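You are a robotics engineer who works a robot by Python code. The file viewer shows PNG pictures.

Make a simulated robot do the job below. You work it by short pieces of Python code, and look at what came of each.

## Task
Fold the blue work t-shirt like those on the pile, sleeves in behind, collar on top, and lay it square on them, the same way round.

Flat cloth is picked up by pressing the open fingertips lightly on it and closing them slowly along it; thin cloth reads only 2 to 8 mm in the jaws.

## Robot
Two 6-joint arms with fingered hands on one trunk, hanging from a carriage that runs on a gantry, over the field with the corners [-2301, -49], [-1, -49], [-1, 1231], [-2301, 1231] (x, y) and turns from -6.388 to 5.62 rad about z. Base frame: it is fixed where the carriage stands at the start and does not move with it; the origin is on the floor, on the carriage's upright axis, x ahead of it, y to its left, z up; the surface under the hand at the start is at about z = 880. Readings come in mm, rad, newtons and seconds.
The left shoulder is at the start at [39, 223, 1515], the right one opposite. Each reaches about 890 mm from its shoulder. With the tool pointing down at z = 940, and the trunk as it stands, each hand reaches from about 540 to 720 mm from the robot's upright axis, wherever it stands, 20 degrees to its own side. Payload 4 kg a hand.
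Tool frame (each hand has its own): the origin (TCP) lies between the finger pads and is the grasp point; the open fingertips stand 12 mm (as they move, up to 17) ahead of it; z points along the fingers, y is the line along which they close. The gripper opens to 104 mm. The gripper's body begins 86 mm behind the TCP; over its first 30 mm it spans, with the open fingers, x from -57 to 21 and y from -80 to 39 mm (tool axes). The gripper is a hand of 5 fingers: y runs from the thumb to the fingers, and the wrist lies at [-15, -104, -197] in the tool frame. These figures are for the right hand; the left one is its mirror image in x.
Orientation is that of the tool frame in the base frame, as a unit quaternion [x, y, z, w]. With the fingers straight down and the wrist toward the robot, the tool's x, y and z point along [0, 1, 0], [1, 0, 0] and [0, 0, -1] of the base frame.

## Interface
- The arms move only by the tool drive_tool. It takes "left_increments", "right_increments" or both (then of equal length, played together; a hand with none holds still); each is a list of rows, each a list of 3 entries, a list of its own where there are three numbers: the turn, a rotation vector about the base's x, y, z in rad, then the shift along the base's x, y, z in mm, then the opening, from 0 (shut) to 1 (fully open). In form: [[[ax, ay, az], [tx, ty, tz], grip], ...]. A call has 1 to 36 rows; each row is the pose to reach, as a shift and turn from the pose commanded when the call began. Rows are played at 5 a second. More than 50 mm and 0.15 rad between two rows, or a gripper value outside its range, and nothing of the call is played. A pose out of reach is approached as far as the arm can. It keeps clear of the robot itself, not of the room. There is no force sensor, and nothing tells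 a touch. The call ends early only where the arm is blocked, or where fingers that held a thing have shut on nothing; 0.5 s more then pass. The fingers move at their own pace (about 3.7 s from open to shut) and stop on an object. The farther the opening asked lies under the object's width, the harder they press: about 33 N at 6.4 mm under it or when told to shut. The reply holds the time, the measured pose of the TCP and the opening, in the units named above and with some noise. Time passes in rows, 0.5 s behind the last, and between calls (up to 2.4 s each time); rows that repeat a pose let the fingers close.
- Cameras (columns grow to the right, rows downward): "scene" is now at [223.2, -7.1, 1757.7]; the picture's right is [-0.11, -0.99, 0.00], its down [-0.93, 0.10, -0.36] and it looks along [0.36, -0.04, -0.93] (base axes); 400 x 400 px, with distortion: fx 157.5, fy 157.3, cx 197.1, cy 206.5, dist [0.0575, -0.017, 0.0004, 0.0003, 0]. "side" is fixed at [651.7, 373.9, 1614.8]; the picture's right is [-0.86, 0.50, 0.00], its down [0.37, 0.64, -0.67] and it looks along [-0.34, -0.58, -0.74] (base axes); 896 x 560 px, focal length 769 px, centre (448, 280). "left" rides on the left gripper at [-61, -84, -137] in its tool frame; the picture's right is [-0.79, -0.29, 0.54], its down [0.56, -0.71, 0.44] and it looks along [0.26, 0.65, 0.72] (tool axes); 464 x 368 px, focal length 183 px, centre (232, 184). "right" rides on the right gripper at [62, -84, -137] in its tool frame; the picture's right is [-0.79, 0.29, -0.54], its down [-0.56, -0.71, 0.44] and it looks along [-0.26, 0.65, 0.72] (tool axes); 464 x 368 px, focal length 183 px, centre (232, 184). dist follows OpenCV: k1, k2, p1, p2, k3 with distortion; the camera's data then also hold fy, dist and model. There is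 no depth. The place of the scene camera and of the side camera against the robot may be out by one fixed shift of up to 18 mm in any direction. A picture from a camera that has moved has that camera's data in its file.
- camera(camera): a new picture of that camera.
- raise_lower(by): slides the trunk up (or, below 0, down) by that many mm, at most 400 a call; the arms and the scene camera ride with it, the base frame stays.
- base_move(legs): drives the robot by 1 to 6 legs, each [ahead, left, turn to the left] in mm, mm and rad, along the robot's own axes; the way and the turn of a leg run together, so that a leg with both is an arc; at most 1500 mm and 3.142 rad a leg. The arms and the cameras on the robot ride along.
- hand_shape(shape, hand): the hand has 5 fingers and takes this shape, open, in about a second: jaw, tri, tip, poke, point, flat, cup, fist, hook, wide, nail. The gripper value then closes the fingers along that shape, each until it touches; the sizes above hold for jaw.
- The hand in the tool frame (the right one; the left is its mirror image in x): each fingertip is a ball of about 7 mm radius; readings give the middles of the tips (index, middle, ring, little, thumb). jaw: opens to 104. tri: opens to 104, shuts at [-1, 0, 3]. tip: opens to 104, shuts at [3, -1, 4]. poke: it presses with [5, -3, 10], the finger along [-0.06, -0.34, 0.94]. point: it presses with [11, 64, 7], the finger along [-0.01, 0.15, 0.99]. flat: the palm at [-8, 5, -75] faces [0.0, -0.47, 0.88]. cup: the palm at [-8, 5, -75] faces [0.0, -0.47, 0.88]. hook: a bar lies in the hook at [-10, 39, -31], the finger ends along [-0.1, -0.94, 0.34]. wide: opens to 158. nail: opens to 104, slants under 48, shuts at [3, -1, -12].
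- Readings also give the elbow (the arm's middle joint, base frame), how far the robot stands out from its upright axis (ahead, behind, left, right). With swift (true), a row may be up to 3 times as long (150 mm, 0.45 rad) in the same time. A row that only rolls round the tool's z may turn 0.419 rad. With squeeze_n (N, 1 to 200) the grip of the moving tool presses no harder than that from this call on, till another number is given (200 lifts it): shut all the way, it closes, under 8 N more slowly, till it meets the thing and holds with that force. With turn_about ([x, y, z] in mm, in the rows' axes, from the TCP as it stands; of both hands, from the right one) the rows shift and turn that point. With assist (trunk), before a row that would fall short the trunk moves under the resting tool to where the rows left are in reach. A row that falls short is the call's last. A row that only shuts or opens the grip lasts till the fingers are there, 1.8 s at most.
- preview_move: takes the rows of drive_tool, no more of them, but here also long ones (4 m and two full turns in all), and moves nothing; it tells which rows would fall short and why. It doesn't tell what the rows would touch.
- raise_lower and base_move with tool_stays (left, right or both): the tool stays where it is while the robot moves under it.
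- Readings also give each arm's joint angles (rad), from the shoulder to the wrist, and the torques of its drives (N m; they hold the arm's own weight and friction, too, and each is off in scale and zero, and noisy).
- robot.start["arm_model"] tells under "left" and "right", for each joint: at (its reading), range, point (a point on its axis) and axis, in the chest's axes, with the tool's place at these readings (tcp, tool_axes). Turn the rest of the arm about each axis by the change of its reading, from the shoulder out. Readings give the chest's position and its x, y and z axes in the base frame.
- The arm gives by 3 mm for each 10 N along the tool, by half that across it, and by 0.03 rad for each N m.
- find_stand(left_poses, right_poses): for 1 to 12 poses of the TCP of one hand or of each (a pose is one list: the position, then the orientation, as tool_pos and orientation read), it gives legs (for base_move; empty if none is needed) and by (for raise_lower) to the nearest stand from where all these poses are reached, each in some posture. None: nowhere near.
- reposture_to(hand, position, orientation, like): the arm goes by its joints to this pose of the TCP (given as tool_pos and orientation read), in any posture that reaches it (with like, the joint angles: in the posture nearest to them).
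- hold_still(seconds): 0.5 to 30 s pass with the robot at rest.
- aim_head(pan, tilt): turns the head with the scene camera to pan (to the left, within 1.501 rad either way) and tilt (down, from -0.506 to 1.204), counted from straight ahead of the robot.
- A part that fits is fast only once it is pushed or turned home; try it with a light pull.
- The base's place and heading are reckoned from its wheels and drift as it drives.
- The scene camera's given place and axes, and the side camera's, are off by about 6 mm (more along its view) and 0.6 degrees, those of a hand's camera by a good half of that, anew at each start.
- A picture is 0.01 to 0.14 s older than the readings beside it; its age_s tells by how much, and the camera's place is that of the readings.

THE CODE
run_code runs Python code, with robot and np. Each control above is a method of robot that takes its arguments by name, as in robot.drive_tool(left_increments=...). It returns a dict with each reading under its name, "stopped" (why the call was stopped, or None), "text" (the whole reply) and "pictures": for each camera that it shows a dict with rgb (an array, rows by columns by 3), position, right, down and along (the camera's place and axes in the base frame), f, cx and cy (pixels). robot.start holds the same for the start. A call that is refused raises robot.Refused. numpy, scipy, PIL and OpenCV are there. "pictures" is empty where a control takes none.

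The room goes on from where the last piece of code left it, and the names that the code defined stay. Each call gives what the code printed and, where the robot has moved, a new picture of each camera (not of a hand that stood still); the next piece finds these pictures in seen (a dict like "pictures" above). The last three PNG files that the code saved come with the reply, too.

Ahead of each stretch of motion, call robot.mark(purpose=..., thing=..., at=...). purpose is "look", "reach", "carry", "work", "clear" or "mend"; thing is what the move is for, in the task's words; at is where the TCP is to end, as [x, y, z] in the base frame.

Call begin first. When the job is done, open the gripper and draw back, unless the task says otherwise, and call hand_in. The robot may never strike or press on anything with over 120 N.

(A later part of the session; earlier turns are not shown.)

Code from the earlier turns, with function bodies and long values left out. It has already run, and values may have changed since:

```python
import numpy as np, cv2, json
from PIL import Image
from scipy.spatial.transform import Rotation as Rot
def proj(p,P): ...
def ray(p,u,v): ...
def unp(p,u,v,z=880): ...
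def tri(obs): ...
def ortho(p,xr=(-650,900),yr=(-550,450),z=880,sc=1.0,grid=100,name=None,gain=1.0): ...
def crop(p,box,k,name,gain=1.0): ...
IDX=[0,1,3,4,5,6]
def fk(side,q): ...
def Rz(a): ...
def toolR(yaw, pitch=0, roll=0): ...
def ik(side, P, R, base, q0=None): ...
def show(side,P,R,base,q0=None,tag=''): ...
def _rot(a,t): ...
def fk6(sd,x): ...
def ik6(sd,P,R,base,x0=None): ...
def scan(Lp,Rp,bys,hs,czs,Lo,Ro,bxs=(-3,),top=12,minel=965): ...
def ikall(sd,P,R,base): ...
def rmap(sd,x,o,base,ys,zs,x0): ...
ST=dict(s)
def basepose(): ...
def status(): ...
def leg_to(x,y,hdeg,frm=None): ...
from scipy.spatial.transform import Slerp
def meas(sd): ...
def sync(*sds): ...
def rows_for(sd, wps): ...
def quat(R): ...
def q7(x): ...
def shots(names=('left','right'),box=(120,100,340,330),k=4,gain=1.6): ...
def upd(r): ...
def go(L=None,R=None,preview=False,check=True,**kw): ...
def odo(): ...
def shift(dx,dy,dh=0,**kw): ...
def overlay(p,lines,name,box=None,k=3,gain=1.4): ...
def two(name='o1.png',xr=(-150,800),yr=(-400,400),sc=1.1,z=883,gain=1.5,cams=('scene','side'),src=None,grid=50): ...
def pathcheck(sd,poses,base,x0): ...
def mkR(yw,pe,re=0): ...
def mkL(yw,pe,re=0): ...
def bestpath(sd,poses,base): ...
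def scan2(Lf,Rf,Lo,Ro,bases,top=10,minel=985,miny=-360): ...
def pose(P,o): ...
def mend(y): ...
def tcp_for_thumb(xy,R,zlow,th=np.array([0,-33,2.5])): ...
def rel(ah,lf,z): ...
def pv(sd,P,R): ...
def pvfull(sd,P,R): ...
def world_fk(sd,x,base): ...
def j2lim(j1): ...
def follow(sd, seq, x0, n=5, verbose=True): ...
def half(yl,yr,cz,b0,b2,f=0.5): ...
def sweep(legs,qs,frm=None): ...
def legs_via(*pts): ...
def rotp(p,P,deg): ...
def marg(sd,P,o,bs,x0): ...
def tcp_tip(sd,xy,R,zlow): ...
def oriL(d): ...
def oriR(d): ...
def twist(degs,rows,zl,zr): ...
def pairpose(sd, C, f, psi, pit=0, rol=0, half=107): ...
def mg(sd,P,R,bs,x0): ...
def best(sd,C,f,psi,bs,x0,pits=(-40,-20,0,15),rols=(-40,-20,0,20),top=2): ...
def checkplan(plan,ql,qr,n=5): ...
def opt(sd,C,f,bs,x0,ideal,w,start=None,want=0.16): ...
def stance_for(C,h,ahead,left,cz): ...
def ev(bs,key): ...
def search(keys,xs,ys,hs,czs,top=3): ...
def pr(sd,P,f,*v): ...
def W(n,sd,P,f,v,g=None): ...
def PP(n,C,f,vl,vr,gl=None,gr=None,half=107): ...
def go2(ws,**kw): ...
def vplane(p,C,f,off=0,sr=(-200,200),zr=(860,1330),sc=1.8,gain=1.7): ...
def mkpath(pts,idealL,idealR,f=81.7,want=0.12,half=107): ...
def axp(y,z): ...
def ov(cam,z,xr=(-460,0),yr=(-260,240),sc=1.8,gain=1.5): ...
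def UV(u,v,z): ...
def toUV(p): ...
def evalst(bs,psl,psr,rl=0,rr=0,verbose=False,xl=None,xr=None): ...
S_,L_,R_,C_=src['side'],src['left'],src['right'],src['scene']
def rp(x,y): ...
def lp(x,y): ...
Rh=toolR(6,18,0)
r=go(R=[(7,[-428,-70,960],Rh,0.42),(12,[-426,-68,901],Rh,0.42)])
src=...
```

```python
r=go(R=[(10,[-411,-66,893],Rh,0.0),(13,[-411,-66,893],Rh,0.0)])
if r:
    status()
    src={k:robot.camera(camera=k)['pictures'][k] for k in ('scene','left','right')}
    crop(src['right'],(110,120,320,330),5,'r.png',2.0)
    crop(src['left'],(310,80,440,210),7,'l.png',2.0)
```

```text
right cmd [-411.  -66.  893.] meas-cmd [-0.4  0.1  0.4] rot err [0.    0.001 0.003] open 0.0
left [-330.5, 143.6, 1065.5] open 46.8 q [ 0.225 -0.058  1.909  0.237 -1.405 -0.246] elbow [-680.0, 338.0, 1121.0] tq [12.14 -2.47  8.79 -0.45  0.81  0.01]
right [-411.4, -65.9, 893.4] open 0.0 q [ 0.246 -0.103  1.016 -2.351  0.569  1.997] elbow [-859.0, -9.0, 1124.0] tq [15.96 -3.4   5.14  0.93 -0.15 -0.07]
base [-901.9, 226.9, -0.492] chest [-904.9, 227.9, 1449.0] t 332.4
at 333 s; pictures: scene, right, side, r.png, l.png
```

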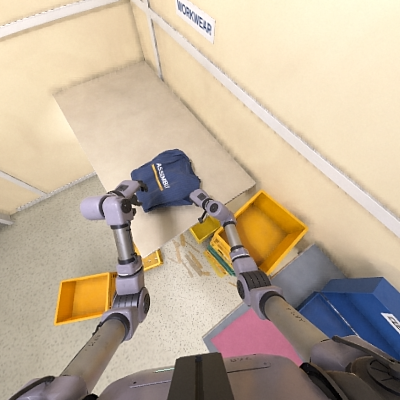

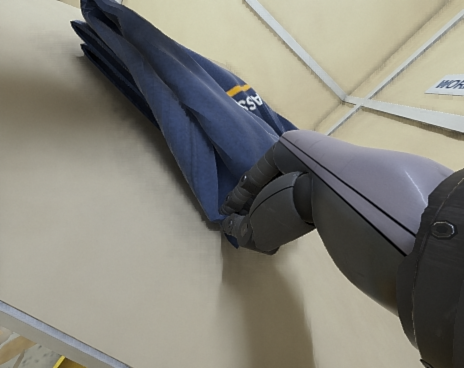

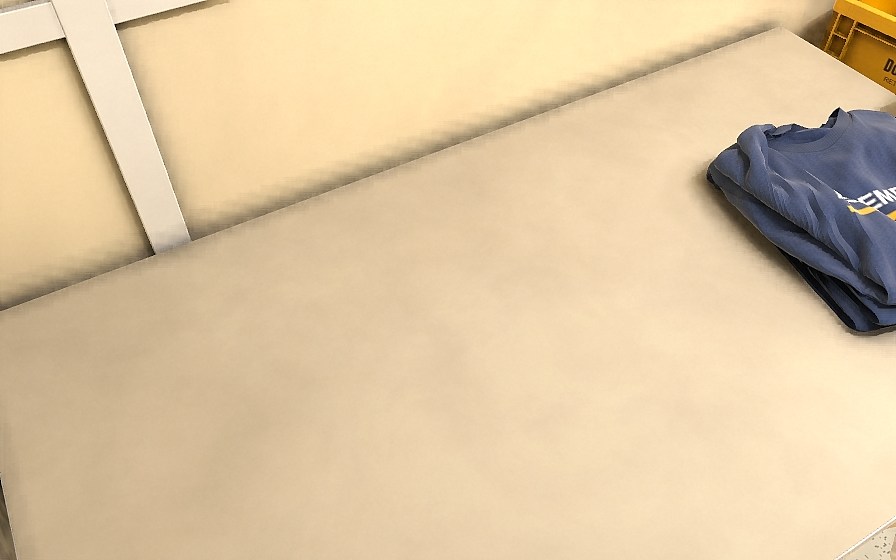

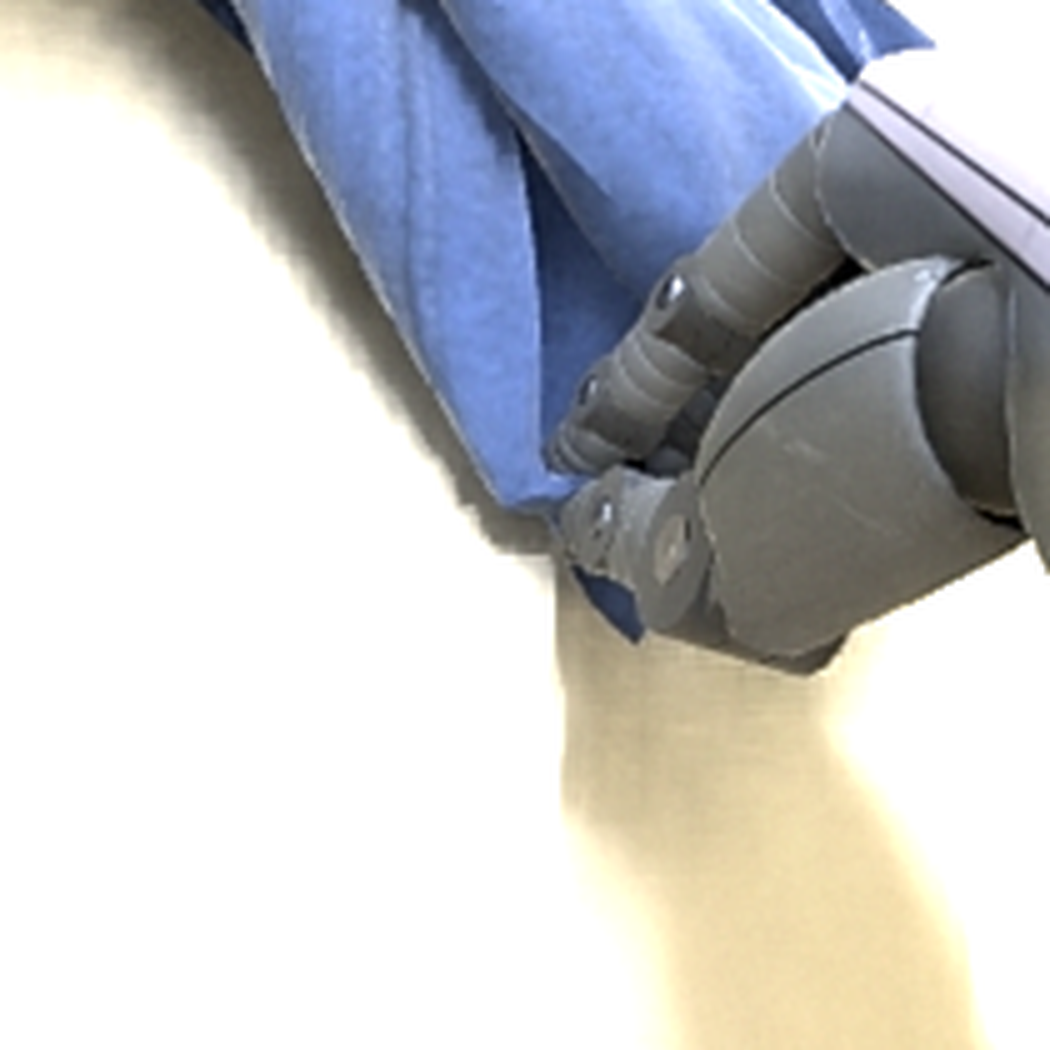

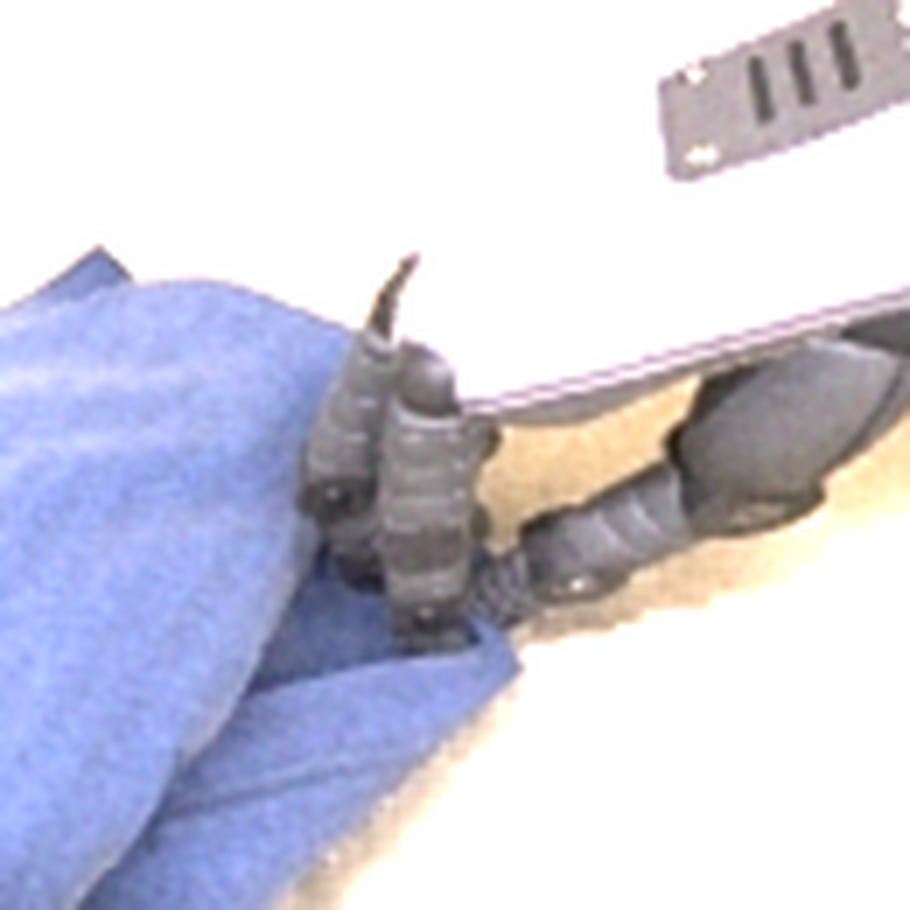

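```python
robot.mark(purpose='mend',thing='blue work t-shirt, hem corner',at=[-450,-92,910])
r=go(R=[(3,[-418,-70,903],Rh,0.0),(8,[-450,-92,910],toolR(5,14,0),0.0)])
if r:
    status()
    src={k:robot.camera(camera=k)['pictures'][k] for k in ('scene','left','right')}
    crop(src['right'],(60,0,320,300),3,'r.png',2.0)
    crop(src['left'],(210,80,464,310),4,'l.png',2.0)
```

```text
right cmd [-450.  -92.  910.] meas-cmd [ 0.  -0.1 -0.2] rot err [0.001 0.    0.001] open 0.0
left [-330.4, 143.8, 1065.5] open 46.8 q [ 0.225 -0.058  1.909  0.237 -1.405 -0.246] elbow [-680.0, 338.0, 1121.0] tq [11.74 -2.59  8.89 -0.49  0.81 -0.07]
right [-450.0, -92.1, 909.8] open 0.0 q [ 0.175 -0.026  1.237 -2.485  0.731  2.213] elbow [-892.0, -22.0, 1116.0] tq [16.38 -2.09  5.83  1.34 -0.41 -0.01]
base [-901.9, 226.8, -0.492] chest [-904.8, 228.0, 1449.0] t 334.6
at 335 s; pictures: scene, right, side, r.png, l.png
```

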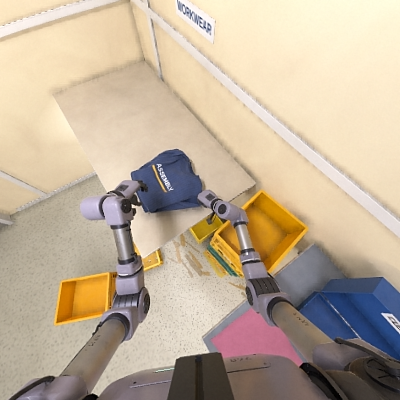

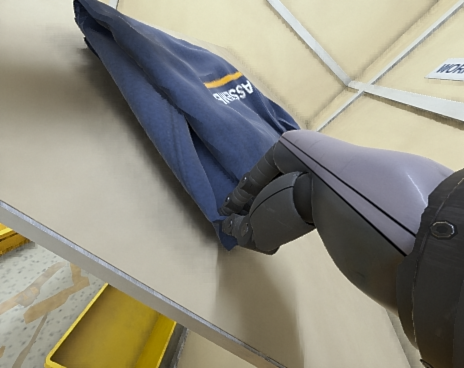

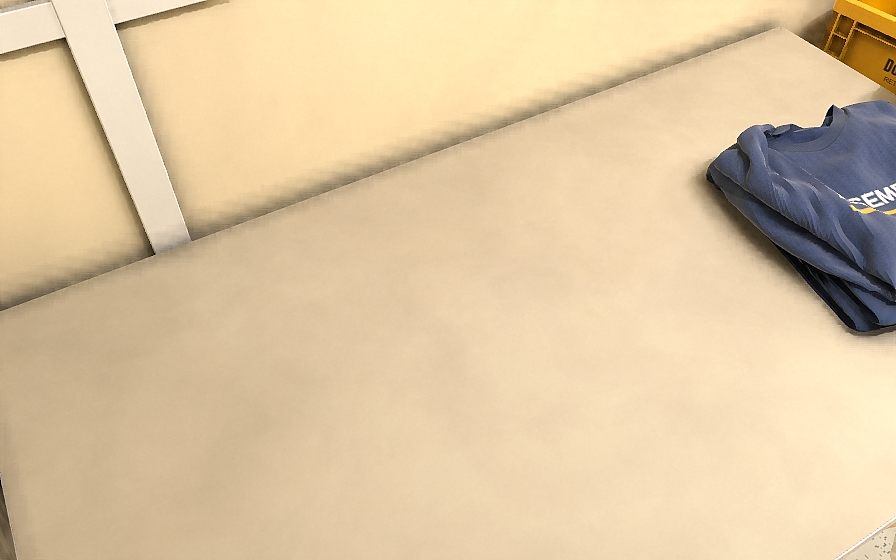

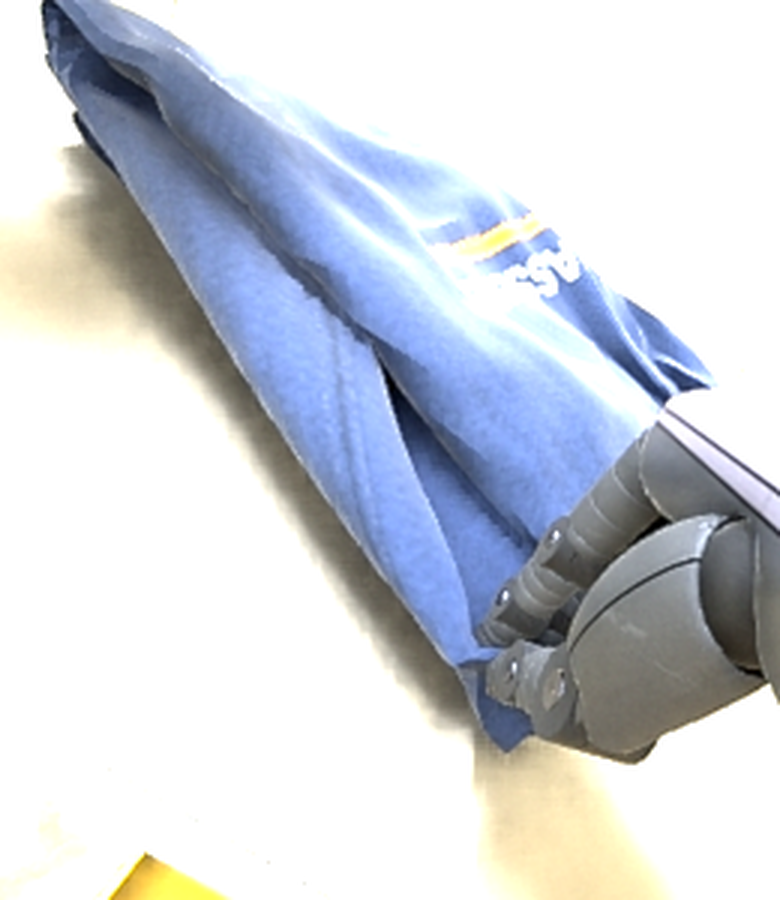

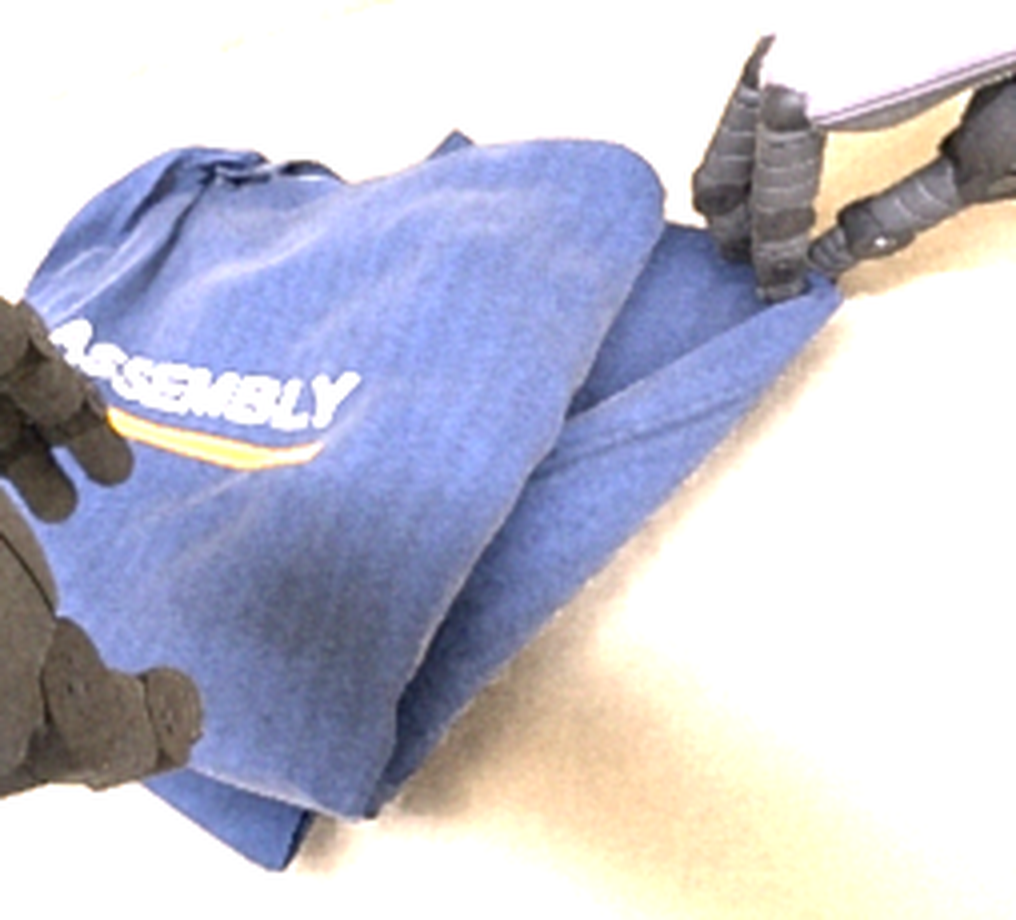

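```python
L_,R_,C_=src['left'],src['right'],src['scene']
def rp(x,y): return (R_,60+x/3,y/3)
def lp(x,y): return (L_,210+x/4,80+y/4)
for nm,a_,b2 in [('band enters',(378,345),(567,417)),('fold corner in',(47,12),(366,812)),('top edge kink',(155,95),(400,692)),('seam at edge',(385,585),(757,398))]:
    X,e=tri([rp(*a_),lp(*b2)]);print(nm,X,e,toUV(X))
Image.fromarray(np.hstack([ov('left',935,xr=(-500,-40)),ov('scene',935,xr=(-500,-40))])).save('o2.png')
```

```text
band enters [-393.2    4.2  936.5] [2.3, 2.3] (-390, 54)
fold corner in [-361.   156.2  938.1] [2.3, 2.3] (-380, -101)
top edge kink [-361.6  117.4  939.9] [3.4, 3.4] (-375, -63)
seam at edge [-443.1  -43.4  893.7] [6.3, 6.3] (-432, 108)
at 335 s; pictures: o2.png
```

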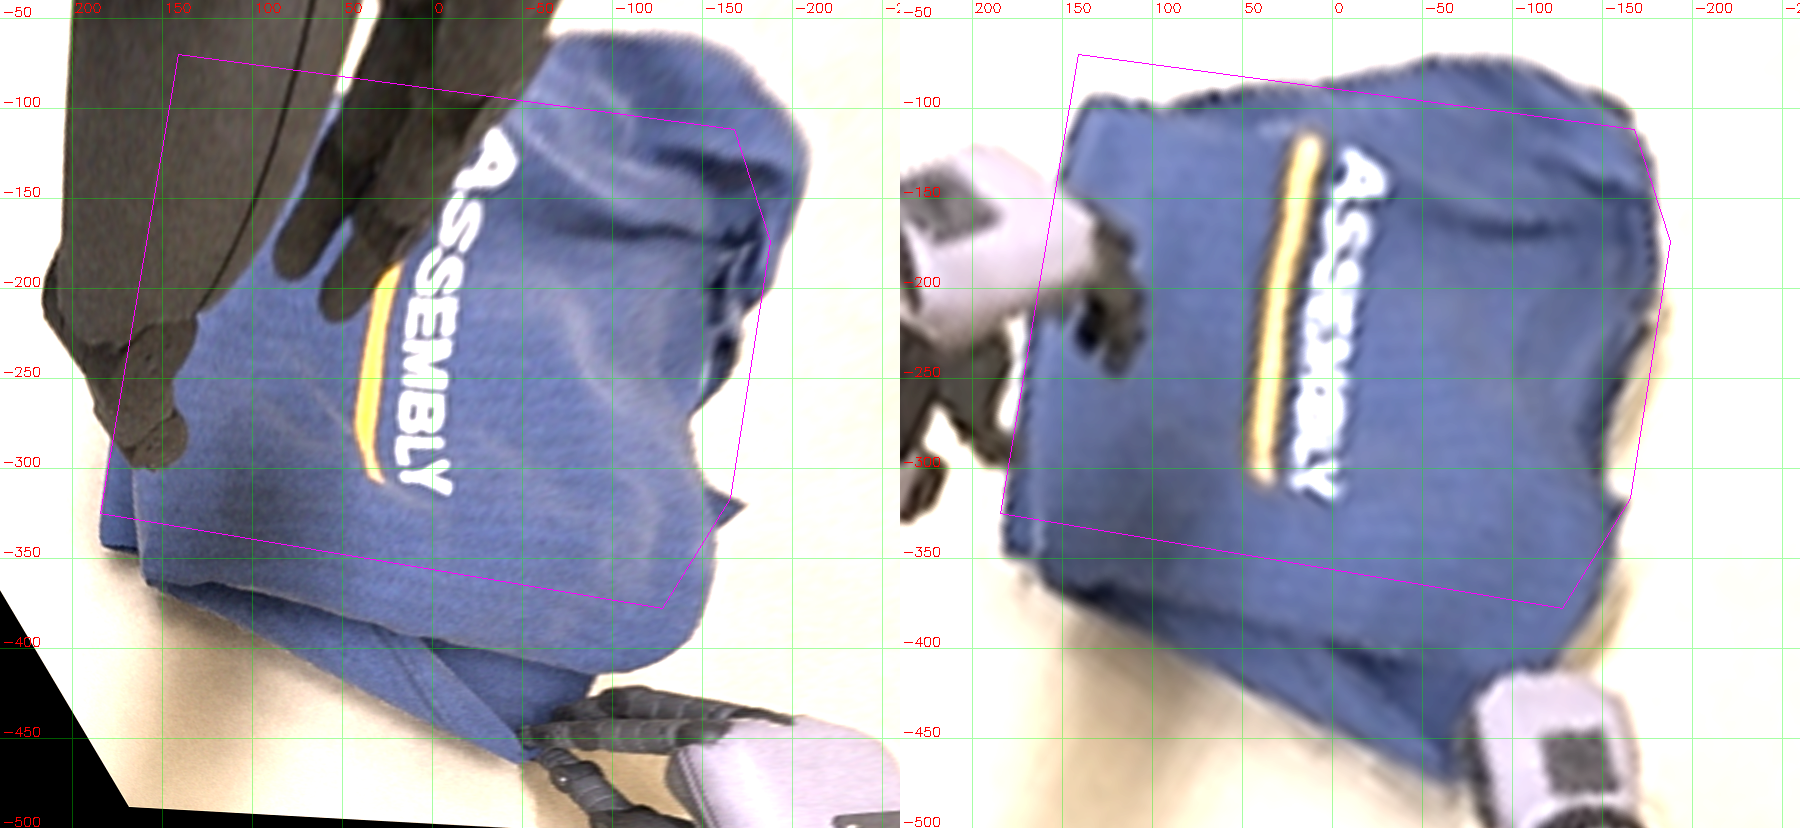

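```python
def chain(sd,seq,x0,verbose=True,n=4):
    # seq: (P,R,base)
    x=np.array(x0,float);prev=None;ms=[]
    for P,R,bs in seq:
        P=np.array(P,float);bs=np.array(bs,float);w=9
        for t in ([1] if prev is None else np.linspace(0,1,n+1)[1:]):
            if prev is None: Pt,Rt,bt=P,R,bs
            else: Pt=prev[0]*(1-t)+P*t;Rt=Slerp([0,1],Rot.from_matrix([prev[1],R]))(t).as_matrix();bt=prev[2]*(1-t)+bs*t
            m,x,W_=mg(sd,Pt,Rt,bt,x);w=min(w,m)
        prev=(P,R,bs);ms.append(round(float(w),2))
        if verbose: print(sd[0],P.round(),bs.round(),'m %.2f'%w,x.round(2),'elb',W_[2].round(),'miny %d'%W_[2:,1].min())
    return ms,x
def HR(f,psi,pit,rol=0): return pairpose('left',(0,0,0),f,psi,pit,rol)[1]
ql=np.array(ST['left_joint angles'])[IDX];qr=np.array(ST['right_joint angles'])[IDX]
B1=(-215,445,-98.5,1449);B1h=(-215,445,-98.5,1625);B2=(-45,480,-90,1625);B3=(-45,620,-90,1540);B4=(-45,430,-90,1449)
psl,psr=-10,35
seqL=[([-105,-165,940],HR(-98.5,psl,0),B1),([-60,-90,1130],HR(-98.5,psl,15),B1),([-45,-40,1400],HR(-98.5,psl,50),B1),([-45,-40,1576],HR(-98.5,psl,50),B1h),([190,-130,1600],HR(-90,psl,60),B2),([190,-20,1420],HR(-90,psl,35),B2),([190,130,1230],HR(-90,psl,10),B3),([190,-50,1110],HR(-90,psl,15),B4),([190,-170,895],HR(-90,psl,5),B4)]
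seqR=[([-400,-122,930],HR(-98.5,psr,0,6),B1),([-410,-40,1130],HR(-98.5,psr,15,6),B1),([-415,15,1400],HR(-98.5,psr,50,6),B1),([-415,15,1576],HR(-98.5,psr,50,6),B1h),([-185,-130,1615],HR(-90,psr,60,6),B2),([-185,-20,1435],HR(-90,psr,35,6),B2),([-185,130,1245],HR(-90,psr,10,6),B3),([-185,-50,1130],HR(-90,psr,15,6),B4),([-185,-185,935],HR(-90,psr,5,6),B4)]
chain('left',seqL,ql);chain('right',seqR,qr);
```

```text
l [-105. -165.  940.] [-215.  445.  -98. 1449.] m 0.14 [ 0.31 -0.12  1.38 -0.01 -1.06 -0.17] elb [ -62.  246. 1134.] miny -102
l [ -60.  -90. 1130.] [-215.  445.  -98. 1449.] m 0.14 [ 0.12 -0.11  2.21  0.03 -1.43 -0.22] elb [ -47.  308. 1113.] miny 9
l [ -45.  -40. 1400.] [-215.  445.  -98. 1449.] m -1.32 [ 0.4  -0.18  2.51  0.02 -1.66 -0.3 ] elb [ -85.  225. 1148.] miny 52
l [ -45.  -40. 1576.] [-215.  445.  -98. 1625.] m -1.32 [ 0.4  -0.18  2.51  0.02 -1.66 -0.3 ] elb [ -85.  225. 1324.] miny 52
l [ 190. -130. 1600.] [ -45.  480.  -90. 1625.] m -0.80 [ 0.53 -0.09  2.23  0.08 -1.08 -0.26] elb [ 145.  242. 1344.] miny 36
l [ 190.  -20. 1420.] [ -45.  480.  -90. 1625.] m 0.05 [ 0.12 -0.14  2.46  0.05 -1.34 -0.27] elb [ 131.  369. 1290.] miny 123
l [ 190.  130. 1230.] [ -45.  620.  -90. 1540.] m 0.09 [ 0.16 -0.1   2.24  0.03 -1.59 -0.2 ] elb [ 144.  496. 1207.] miny 223
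l [ 190.  -50. 1110.] [ -45.  430.  -90. 1449.] m 0.19 [ 0.01 -0.1   2.26  0.04 -1.38 -0.23] elb [ 144.  355. 1107.] miny 55
l [ 190. -170.  895.] [ -45.  430.  -90. 1449.] m 0.24 [ 0.31 -0.04  1.23  0.1  -0.82 -0.22] elb [ 166.  255. 1131.] miny -89
r [-400. -122.  930.] [-215.  445.  -98. 1449.] m 0.31 [ 0.4   0.04  1.08 -2.55  0.99  2.35] elb [-480.  280. 1144.] miny -62
r [-410.  -40. 1130.] [-215.  445.  -98. 1449.] m 0.28 [ 0.18  0.19  2.   -2.56  1.32  2.69] elb [-518.  358. 1122.] miny 56
r [-415.   15. 1400.] [-215.  445.  -98. 1449.] m -0.59 [ 0.51  0.47  2.51 -2.53  1.43  3.  ] elb [-621.  287. 1196.] miny 154
r [-415.   15. 1576.] [-215.  445.  -98. 1625.] m -0.59 [ 0.51  0.47  2.51 -2.53  1.43  3.  ] elb [-621.  287. 1372.] miny 154
r [-185. -130. 1615.] [ -45.  480.  -90. 1625.] m 0.03 [ 0.63  0.23  2.07 -2.6   1.05  2.67] elb [-347.  218. 1372.] miny 27
r [-185.  -20. 1435.] [ -45.  480.  -90. 1625.] m 0.14 [ 0.23  0.37  2.3  -2.52  1.23  2.86] elb [-392.  336. 1320.] miny 108
r [-185.  130. 1245.] [ -45.  620.  -90. 1540.] m 0.15 [ 0.24  0.28  2.05 -2.47  1.47  2.8 ] elb [-365.  472. 1227.] miny 205
r [-185.  -50. 1130.] [ -45.  430.  -90. 1449.] m 0.21 [ 0.11  0.3   2.09 -2.48  1.3   2.75] elb [-369.  323. 1125.] miny 38
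r [-185. -185.  935.] [ -45.  430.  -90. 1449.] m 0.37 [ 0.44  0.11  1.   -2.42  0.89  2.23] elb [-306.  218. 1152.] miny -121
at 335 s; pictures: none, as the robot has not moved
```

```python
b=basepose()
robot.mark(purpose='mend',thing='blue work t-shirt, hem corner',at=rel(570,-100,1070))
Rr_=toolR(b[2]+35,5,6)
r=go(R=[(6,[-460,-93,908],toolR(5,12,0),0.35),(8,[-464,-94,925],toolR(5,10,2),0.45),(15,rel(570,-100,1070),Rr_,0.5)])
if r:
    ql=np.array(ST['left_joint angles'])[IDX];qr=np.array(ST['right_joint angles'])[IDX]
    lg=legs_via((-560,420,-63),(-212,450,-98.5))
    sw=sweep(lg,{'left':ql,'right':qr});print(sw)
    if min(s_[4] for s_ in sw)>-370:
        robot.mark(purpose='mend',thing='blue work t-shirt, shoulders',at=[-395,-100,1070])
        r=upd(robot.base_move(legs=lg));sync();status()
        src={k:robot.camera(camera=k)['pictures'][k] for k in ('scene','side','left','right')}
        Image.fromarray(np.hstack([ov('left',945),ov('right',930,xr=(-500,-40))])).save('o2.png')
        crop(src['left'],(230,90,464,368),4,'l.png',1.9)
        crop(src['right'],(0,120,260,368),4,'r.png',1.8)
```

```text
right cmd [-449.6 -129.4 1070. ] meas-cmd [-1.   0.4 -0.2] rot err [ 0.001 -0.004  0.002] open 51.5
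[(-560, 420, np.float64(-63.0), 'miny', -239, 'maxx', -61), (-212, 450, np.float64(-98.5), 'miny', -214, 'maxx', 65)]
left [-108.9, -120.9, 1065.4] open 46.8 q [ 0.225 -0.059  1.909  0.237 -1.405 -0.246] elbow [-41.0, 273.0, 1121.0] tq [11.43 -1.49  8.77 -0.46  0.83  0.05]
right [-406.0, -98.2, 1069.8] open 51.5 q [ 0.396  0.082  1.541 -2.581  1.361  2.606] elbow [-498.0, 290.0, 1144.0] tq [21.23 -0.05  5.66  1.59 -0.57 -0.13]
base [-218.8, 448.5, -1.728] chest [-218.9, 449.1, 1449.0] t 342.7
at 343 s; pictures: scene, right, left, side, o2.png, l.png, r.png
```

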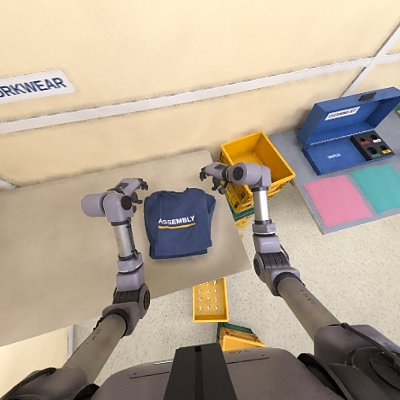

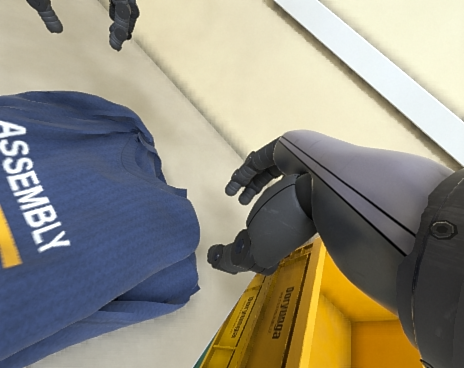

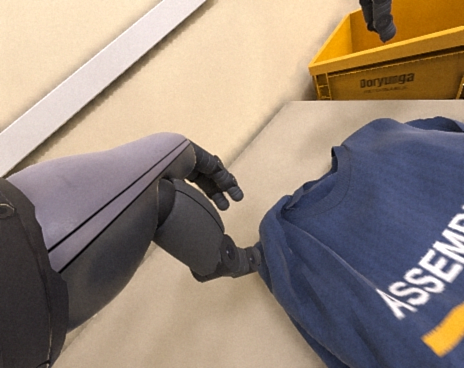

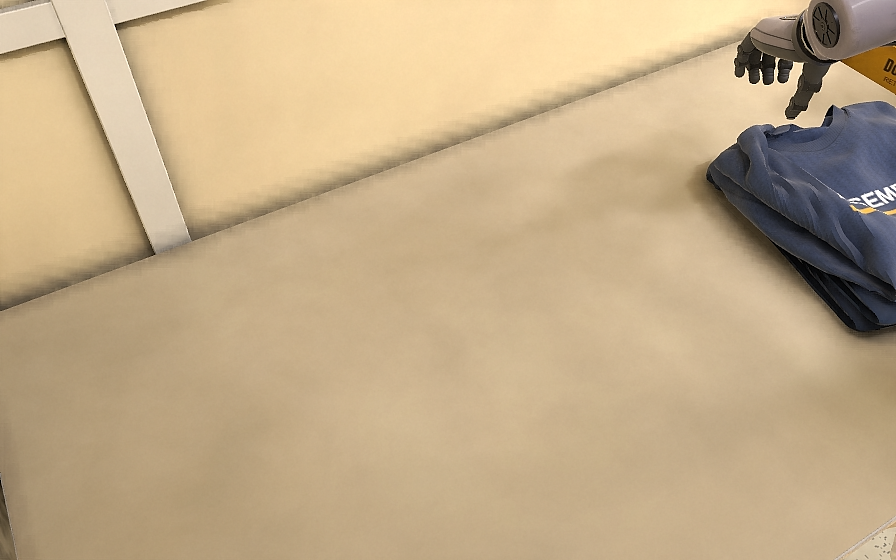

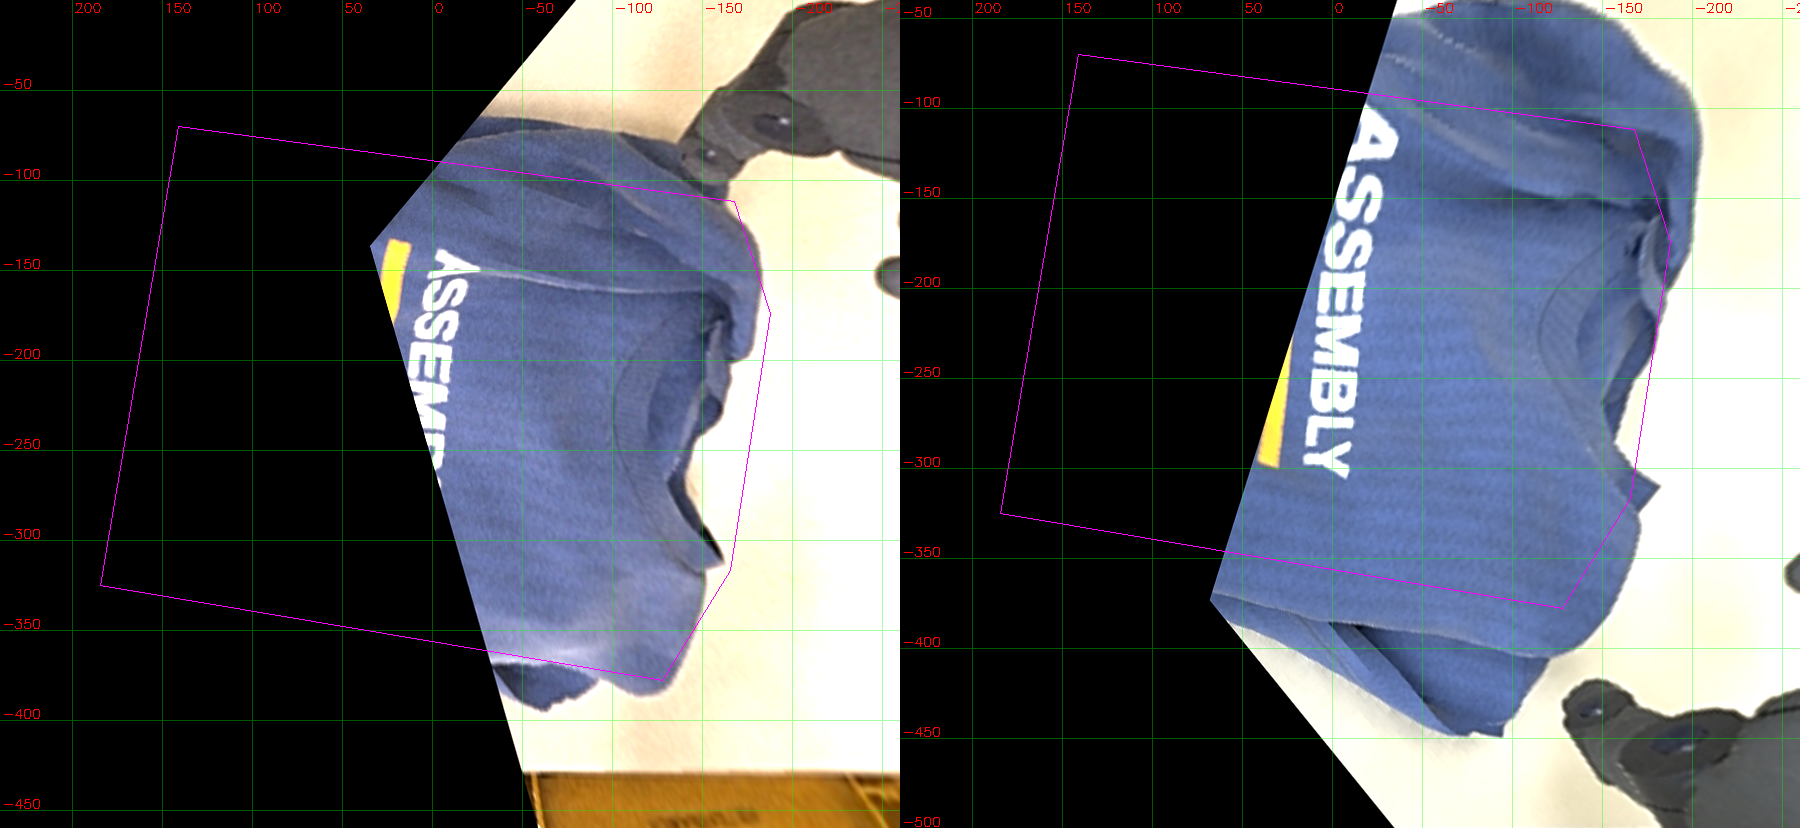

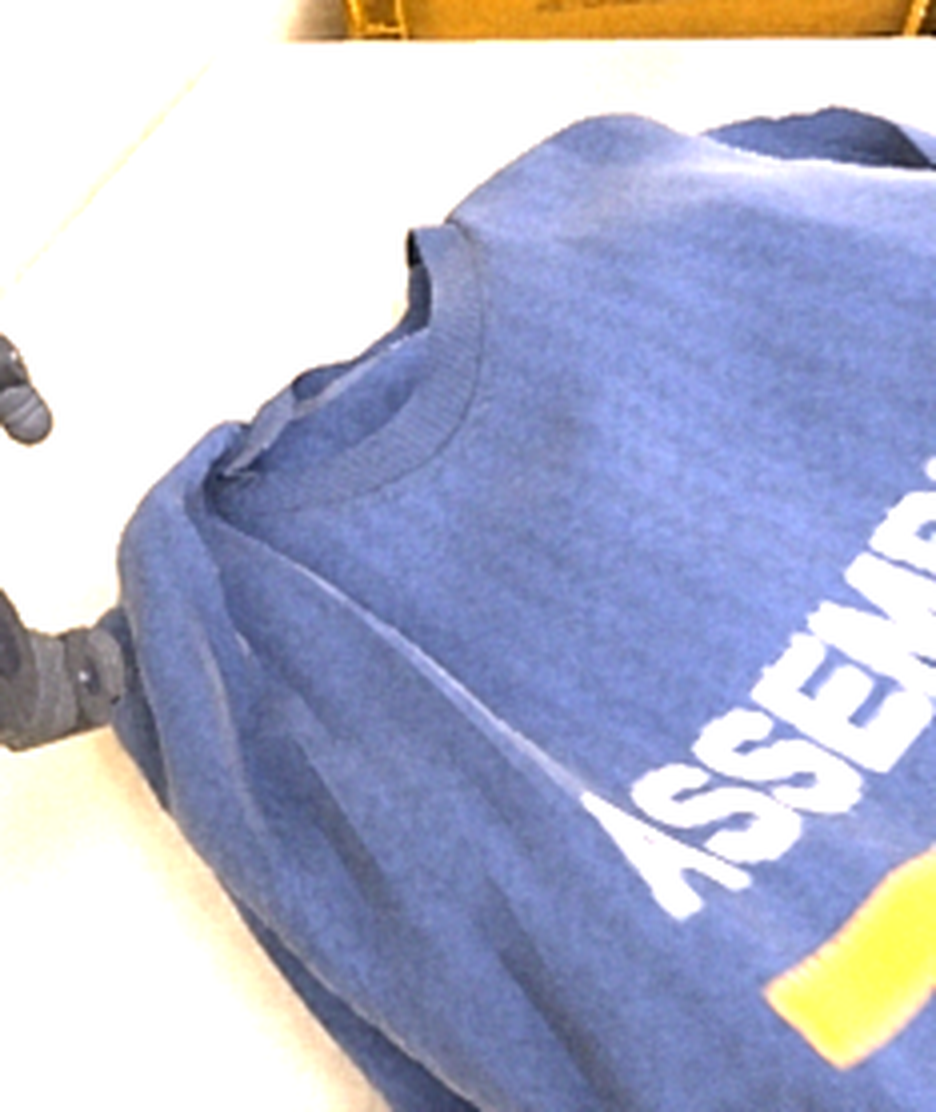

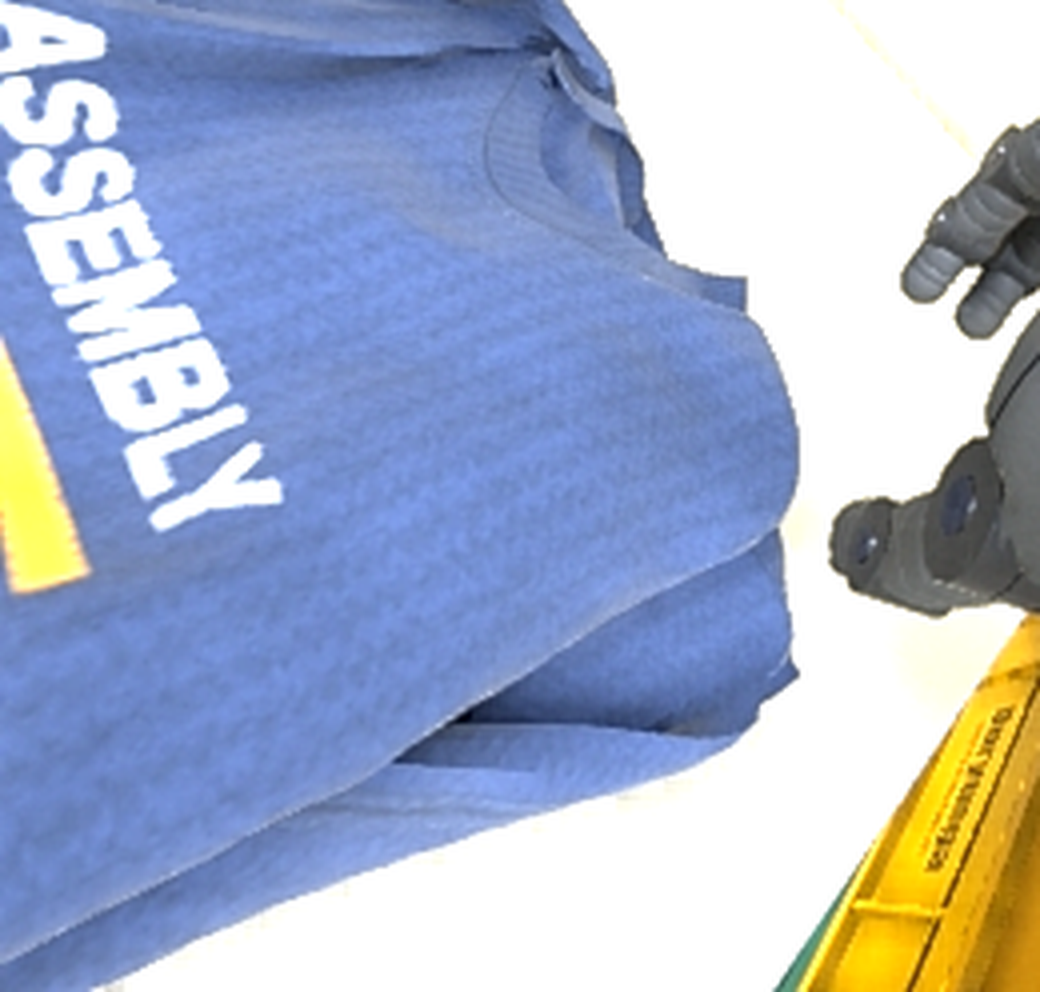

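```python
S_,L_,R_,C_=src['side'],src['left'],src['right'],src['scene']
def cs(p,box,k,name,lo=20,hi=140):
    im=p['rgb'][box[1]:box[3],box[0]:box[2]].astype(float)
    g=np.clip((im.mean(2)-lo)/(hi-lo),0,1)*255
    Image.fromarray(g.astype(np.uint8)).resize((im.shape[1]*k,im.shape[0]*k),Image.BICUBIC).save(name)
cs(S_,(695,100,835,240),7,'sd.png',25,130)
cs(L_,(245,170,365,310),7,'l.png',25,110)
cs(R_,(50,75,180,175),8,'r.png',35,110)
```

```text
at 343 s; pictures: sd.png, l.png, r.png
```

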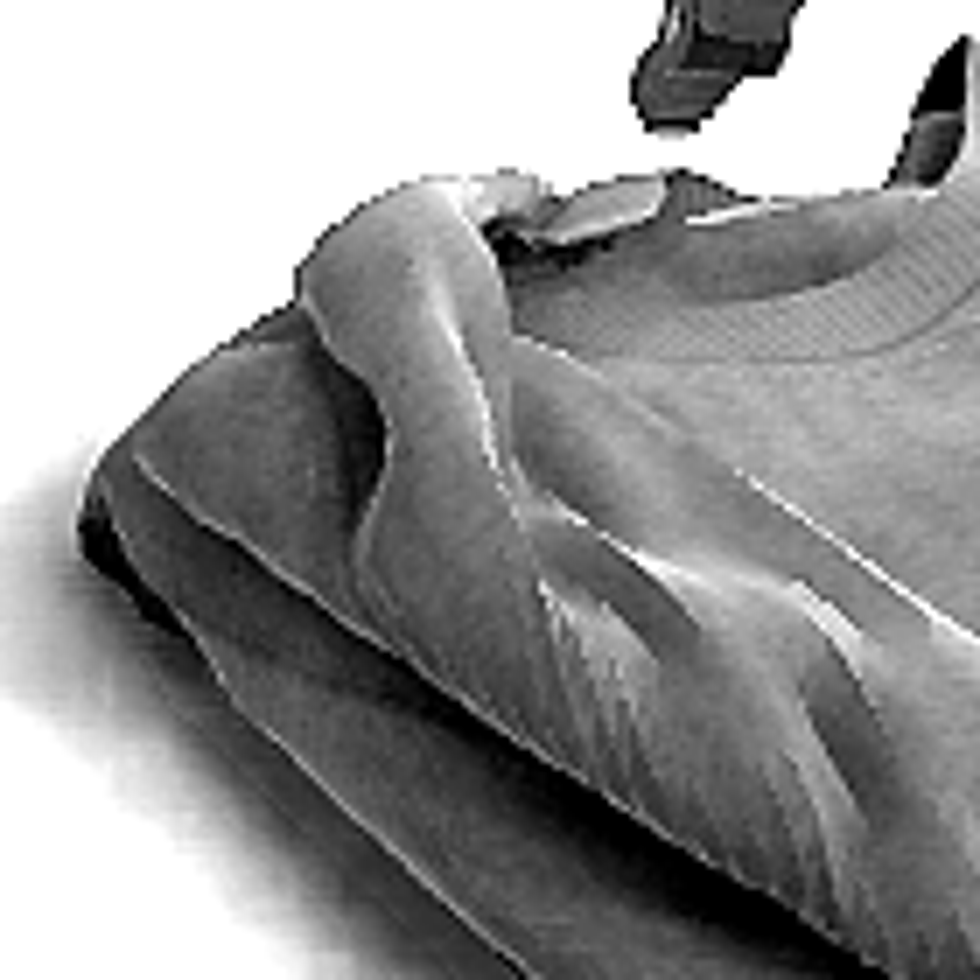

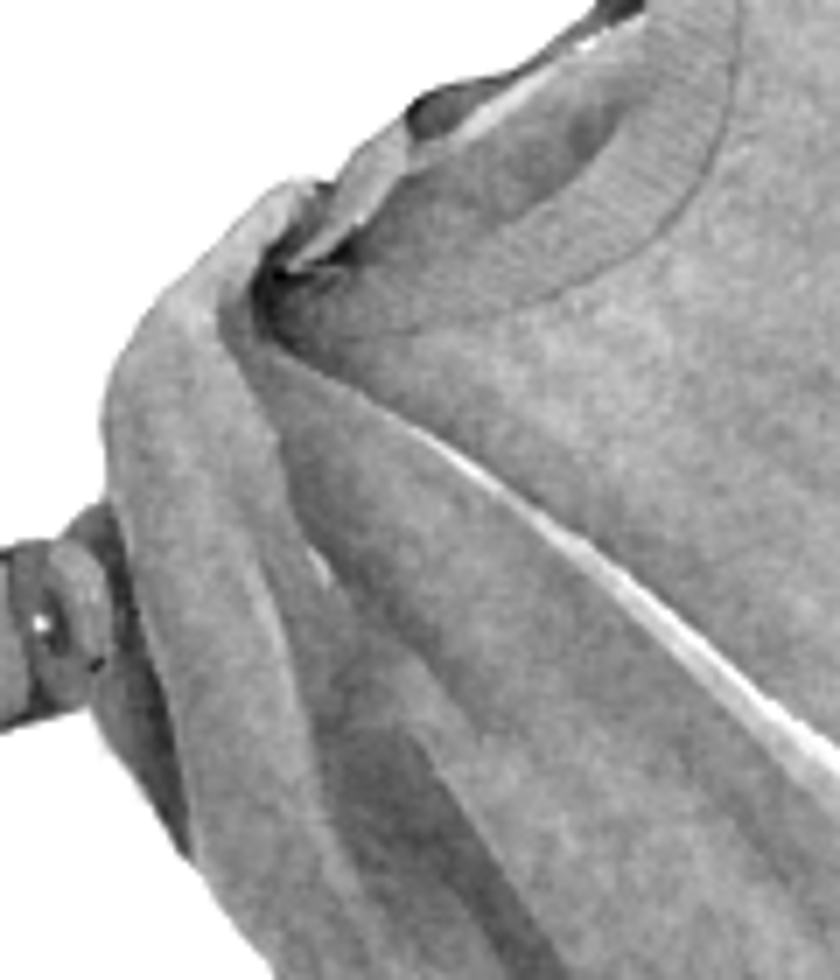

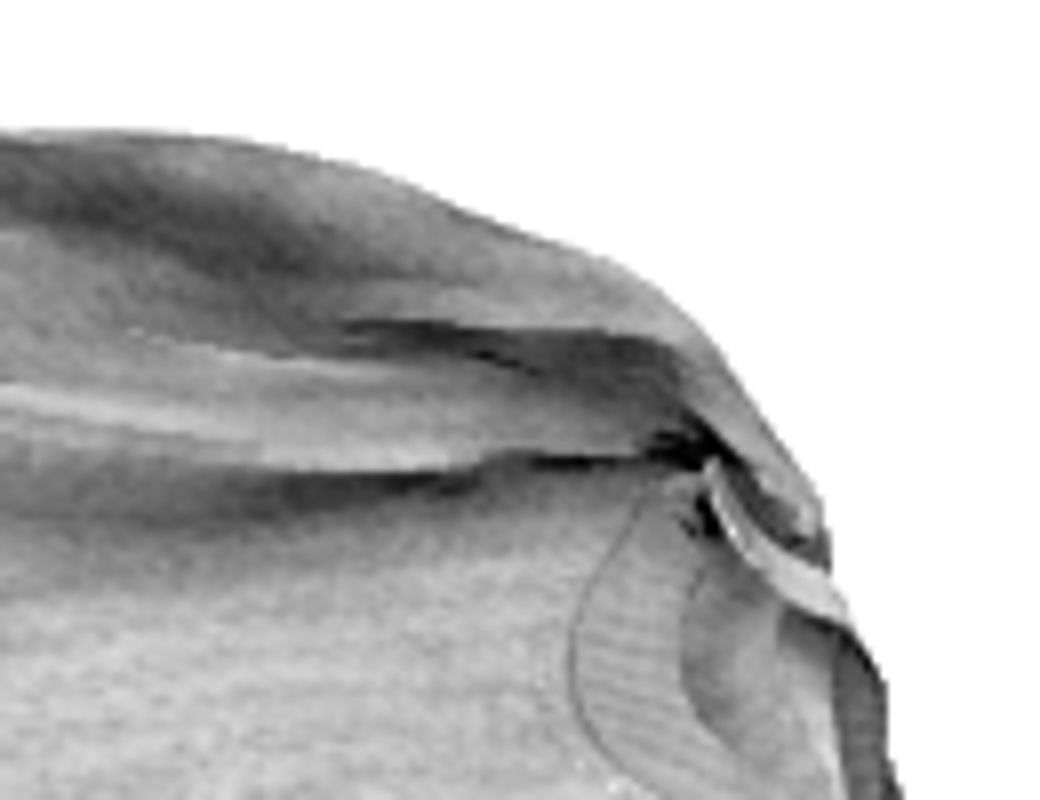

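```python
def sp(x,y): return (S_,695+x/7,100+y/7)
def lp(x,y): return (L_,245+x/7,170+y/7)
def rp(x,y): return (R_,50+x/8,75+y/8)
print('hook end',tri([sp(535,185),lp(310,185),rp(815,520)]))
print('rib end',tri([sp(535,242),lp(290,266),rp(710,462)]))
print('roll inner',tri([sp(470,215),lp(215,320),rp(680,350)]))
print('roll outer',tri([sp(305,290),lp(105,420)]))
print('seam mid',tri([sp(495,440),lp(275,650)]))
print('tipA',tri([(S_,833,105),(L_,230+410/4,90+230/4),(R_,747/4,120+278/4)]))
print('cornerA',tri([(S_,884,102),(L_,230+620/4,90+115/4),(R_,795/4,120+480/4)]))
b=basepose();ql=np.array(ST['left_joint angles'])[IDX];qr=np.array(ST['right_joint angles'])[IDX]
for o in [(-78,5,10),(-74,3,10),(-82,8,12)]: print(o,mg('right',[-374,-143,926],toolR(*o),b,qr)[:2])
for o in [(-110,0,0),(-110,0,-8),(-100,0,-10),(-115,-5,-8)]: print(o,mg('left',[-128,-160,950],toolR(*o),b,ql)[:2])
```

```text
hook end (array([-199.5, -173.4,  945.5]), [2.4, 4.1, 6.5])
rib end (array([-179.9, -159.1,  949.4]), [4.7, 2.4, 6.0])
roll inner (array([-159. , -160.9,  961.8]), [3.9, 4.9, 7.9])
roll outer (array([-126.4, -166.2,  951.6]), [2.1, 2.1])
seam mid (array([-111.6, -104.8,  962. ]), [1.1, 1.1])
tipA (array([-315.7, -165.7,  944.1]), [2.6, 4.0, 5.4])
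cornerA (array([-395.4, -130. ,  938.5]), [4.2, 7.3, 3.4])
(-78, 5, 10) (np.float64(0.17715297937759056), array([ 0.41902746, -0.03712354,  1.02658888, -2.68518702,  0.83420037,  2.6432384 ]))
(-74, 3, 10) (np.float64(0.21200518130240376), array([ 0.46224442, -0.02966376,  0.96756846, -2.65033482,  0.88488056,  2.56576556]))
(-82, 8, 12) (np.float64(0.19405603043830455), array([ 0.3746022 , -0.03762611,  1.06426457, -2.66828397,  0.76028624,  2.70142248]))
(-110, 0, 0) (np.float64(0.08113224539194108), array([ 0.31931655, -0.15443388,  1.4059902 , -0.03587448, -1.09062276, -0.185331  ]))
(-110, 0, -8) (np.float64(0.21525066381946475), array([ 0.33121703, -0.08780421,  1.41146612,  0.15682944, -1.12795746, -0.16508448]))
(-100, 0, -10) (np.float64(0.15694572906543247), array([ 0.30514613, -0.11652714,  1.42389969,  0.04518125, -1.08201728,  0.0312044 ]))
(-115, -5, -8) (np.float64(0.296222693563132), array([ 0.40340076, -0.0727948 ,  1.33757625,  0.20161286, -1.23279539, -0.2452393 ]))
at 343 s; pictures: none, as the robot has not moved
```

```python
RL1=toolR(-108,-2,-8);RR1=toolR(-77,3,10)
robot.mark(purpose='mend',thing='blue work t-shirt, shoulders',at=[-132,-157,947])
r=go(L=[(6,[-131,-158,995],RL1,0.54),(11,[-131,-158,947],RL1,0.54),(22,[-131,-157,946],RL1,0.0),(25,[-131,-157,946],RL1,0.0)],
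     R=[(6,[-374,-146,980],RR1,0.48),(11,[-374,-146,927],RR1,0.48),(22,[-374,-142,926],RR1,0.0),(25,[-374,-142,926],RR1,0.0)])
if r:
    status();shots(('left','right'),box=(130,130,340,330),k=4,gain=1.8)
    crop(robot.camera(camera='side')['pictures']['side'],(690,60,896,260),4,'sd.png',1.7)
```

```text
left cmd [-131. -157.  946.] meas-cmd [-0.2 -0.4  0.4] rot err [0.    0.002 0.001] open 4.1
right cmd [-374. -142.  926.] meas-cmd [-0.6 -0.5  0.3] rot err [-0.002  0.001  0.003] open 2.2
left [-131.2, -157.4, 946.4] open 4.1 q [ 0.34  -0.106  1.391  0.112 -1.14  -0.124] elbow [-63.0, 240.0, 1136.0] tq [14.24 -3.36  9.12 -0.72  0.7   0.03]
right [-374.6, -142.5, 926.3] open 2.2 q [ 0.442 -0.033  1.007 -2.691  0.873  2.635] elbow [-461.0, 270.0, 1151.0] tq [21.22 -3.18  5.6   1.66 -0.39  0.  ]
base [-218.3, 448.4, -1.728] chest [-218.6, 449.0, 1449.0] t 351.6
at 352 s; pictures: scene, right, left, side, hands.png, sd.png
```

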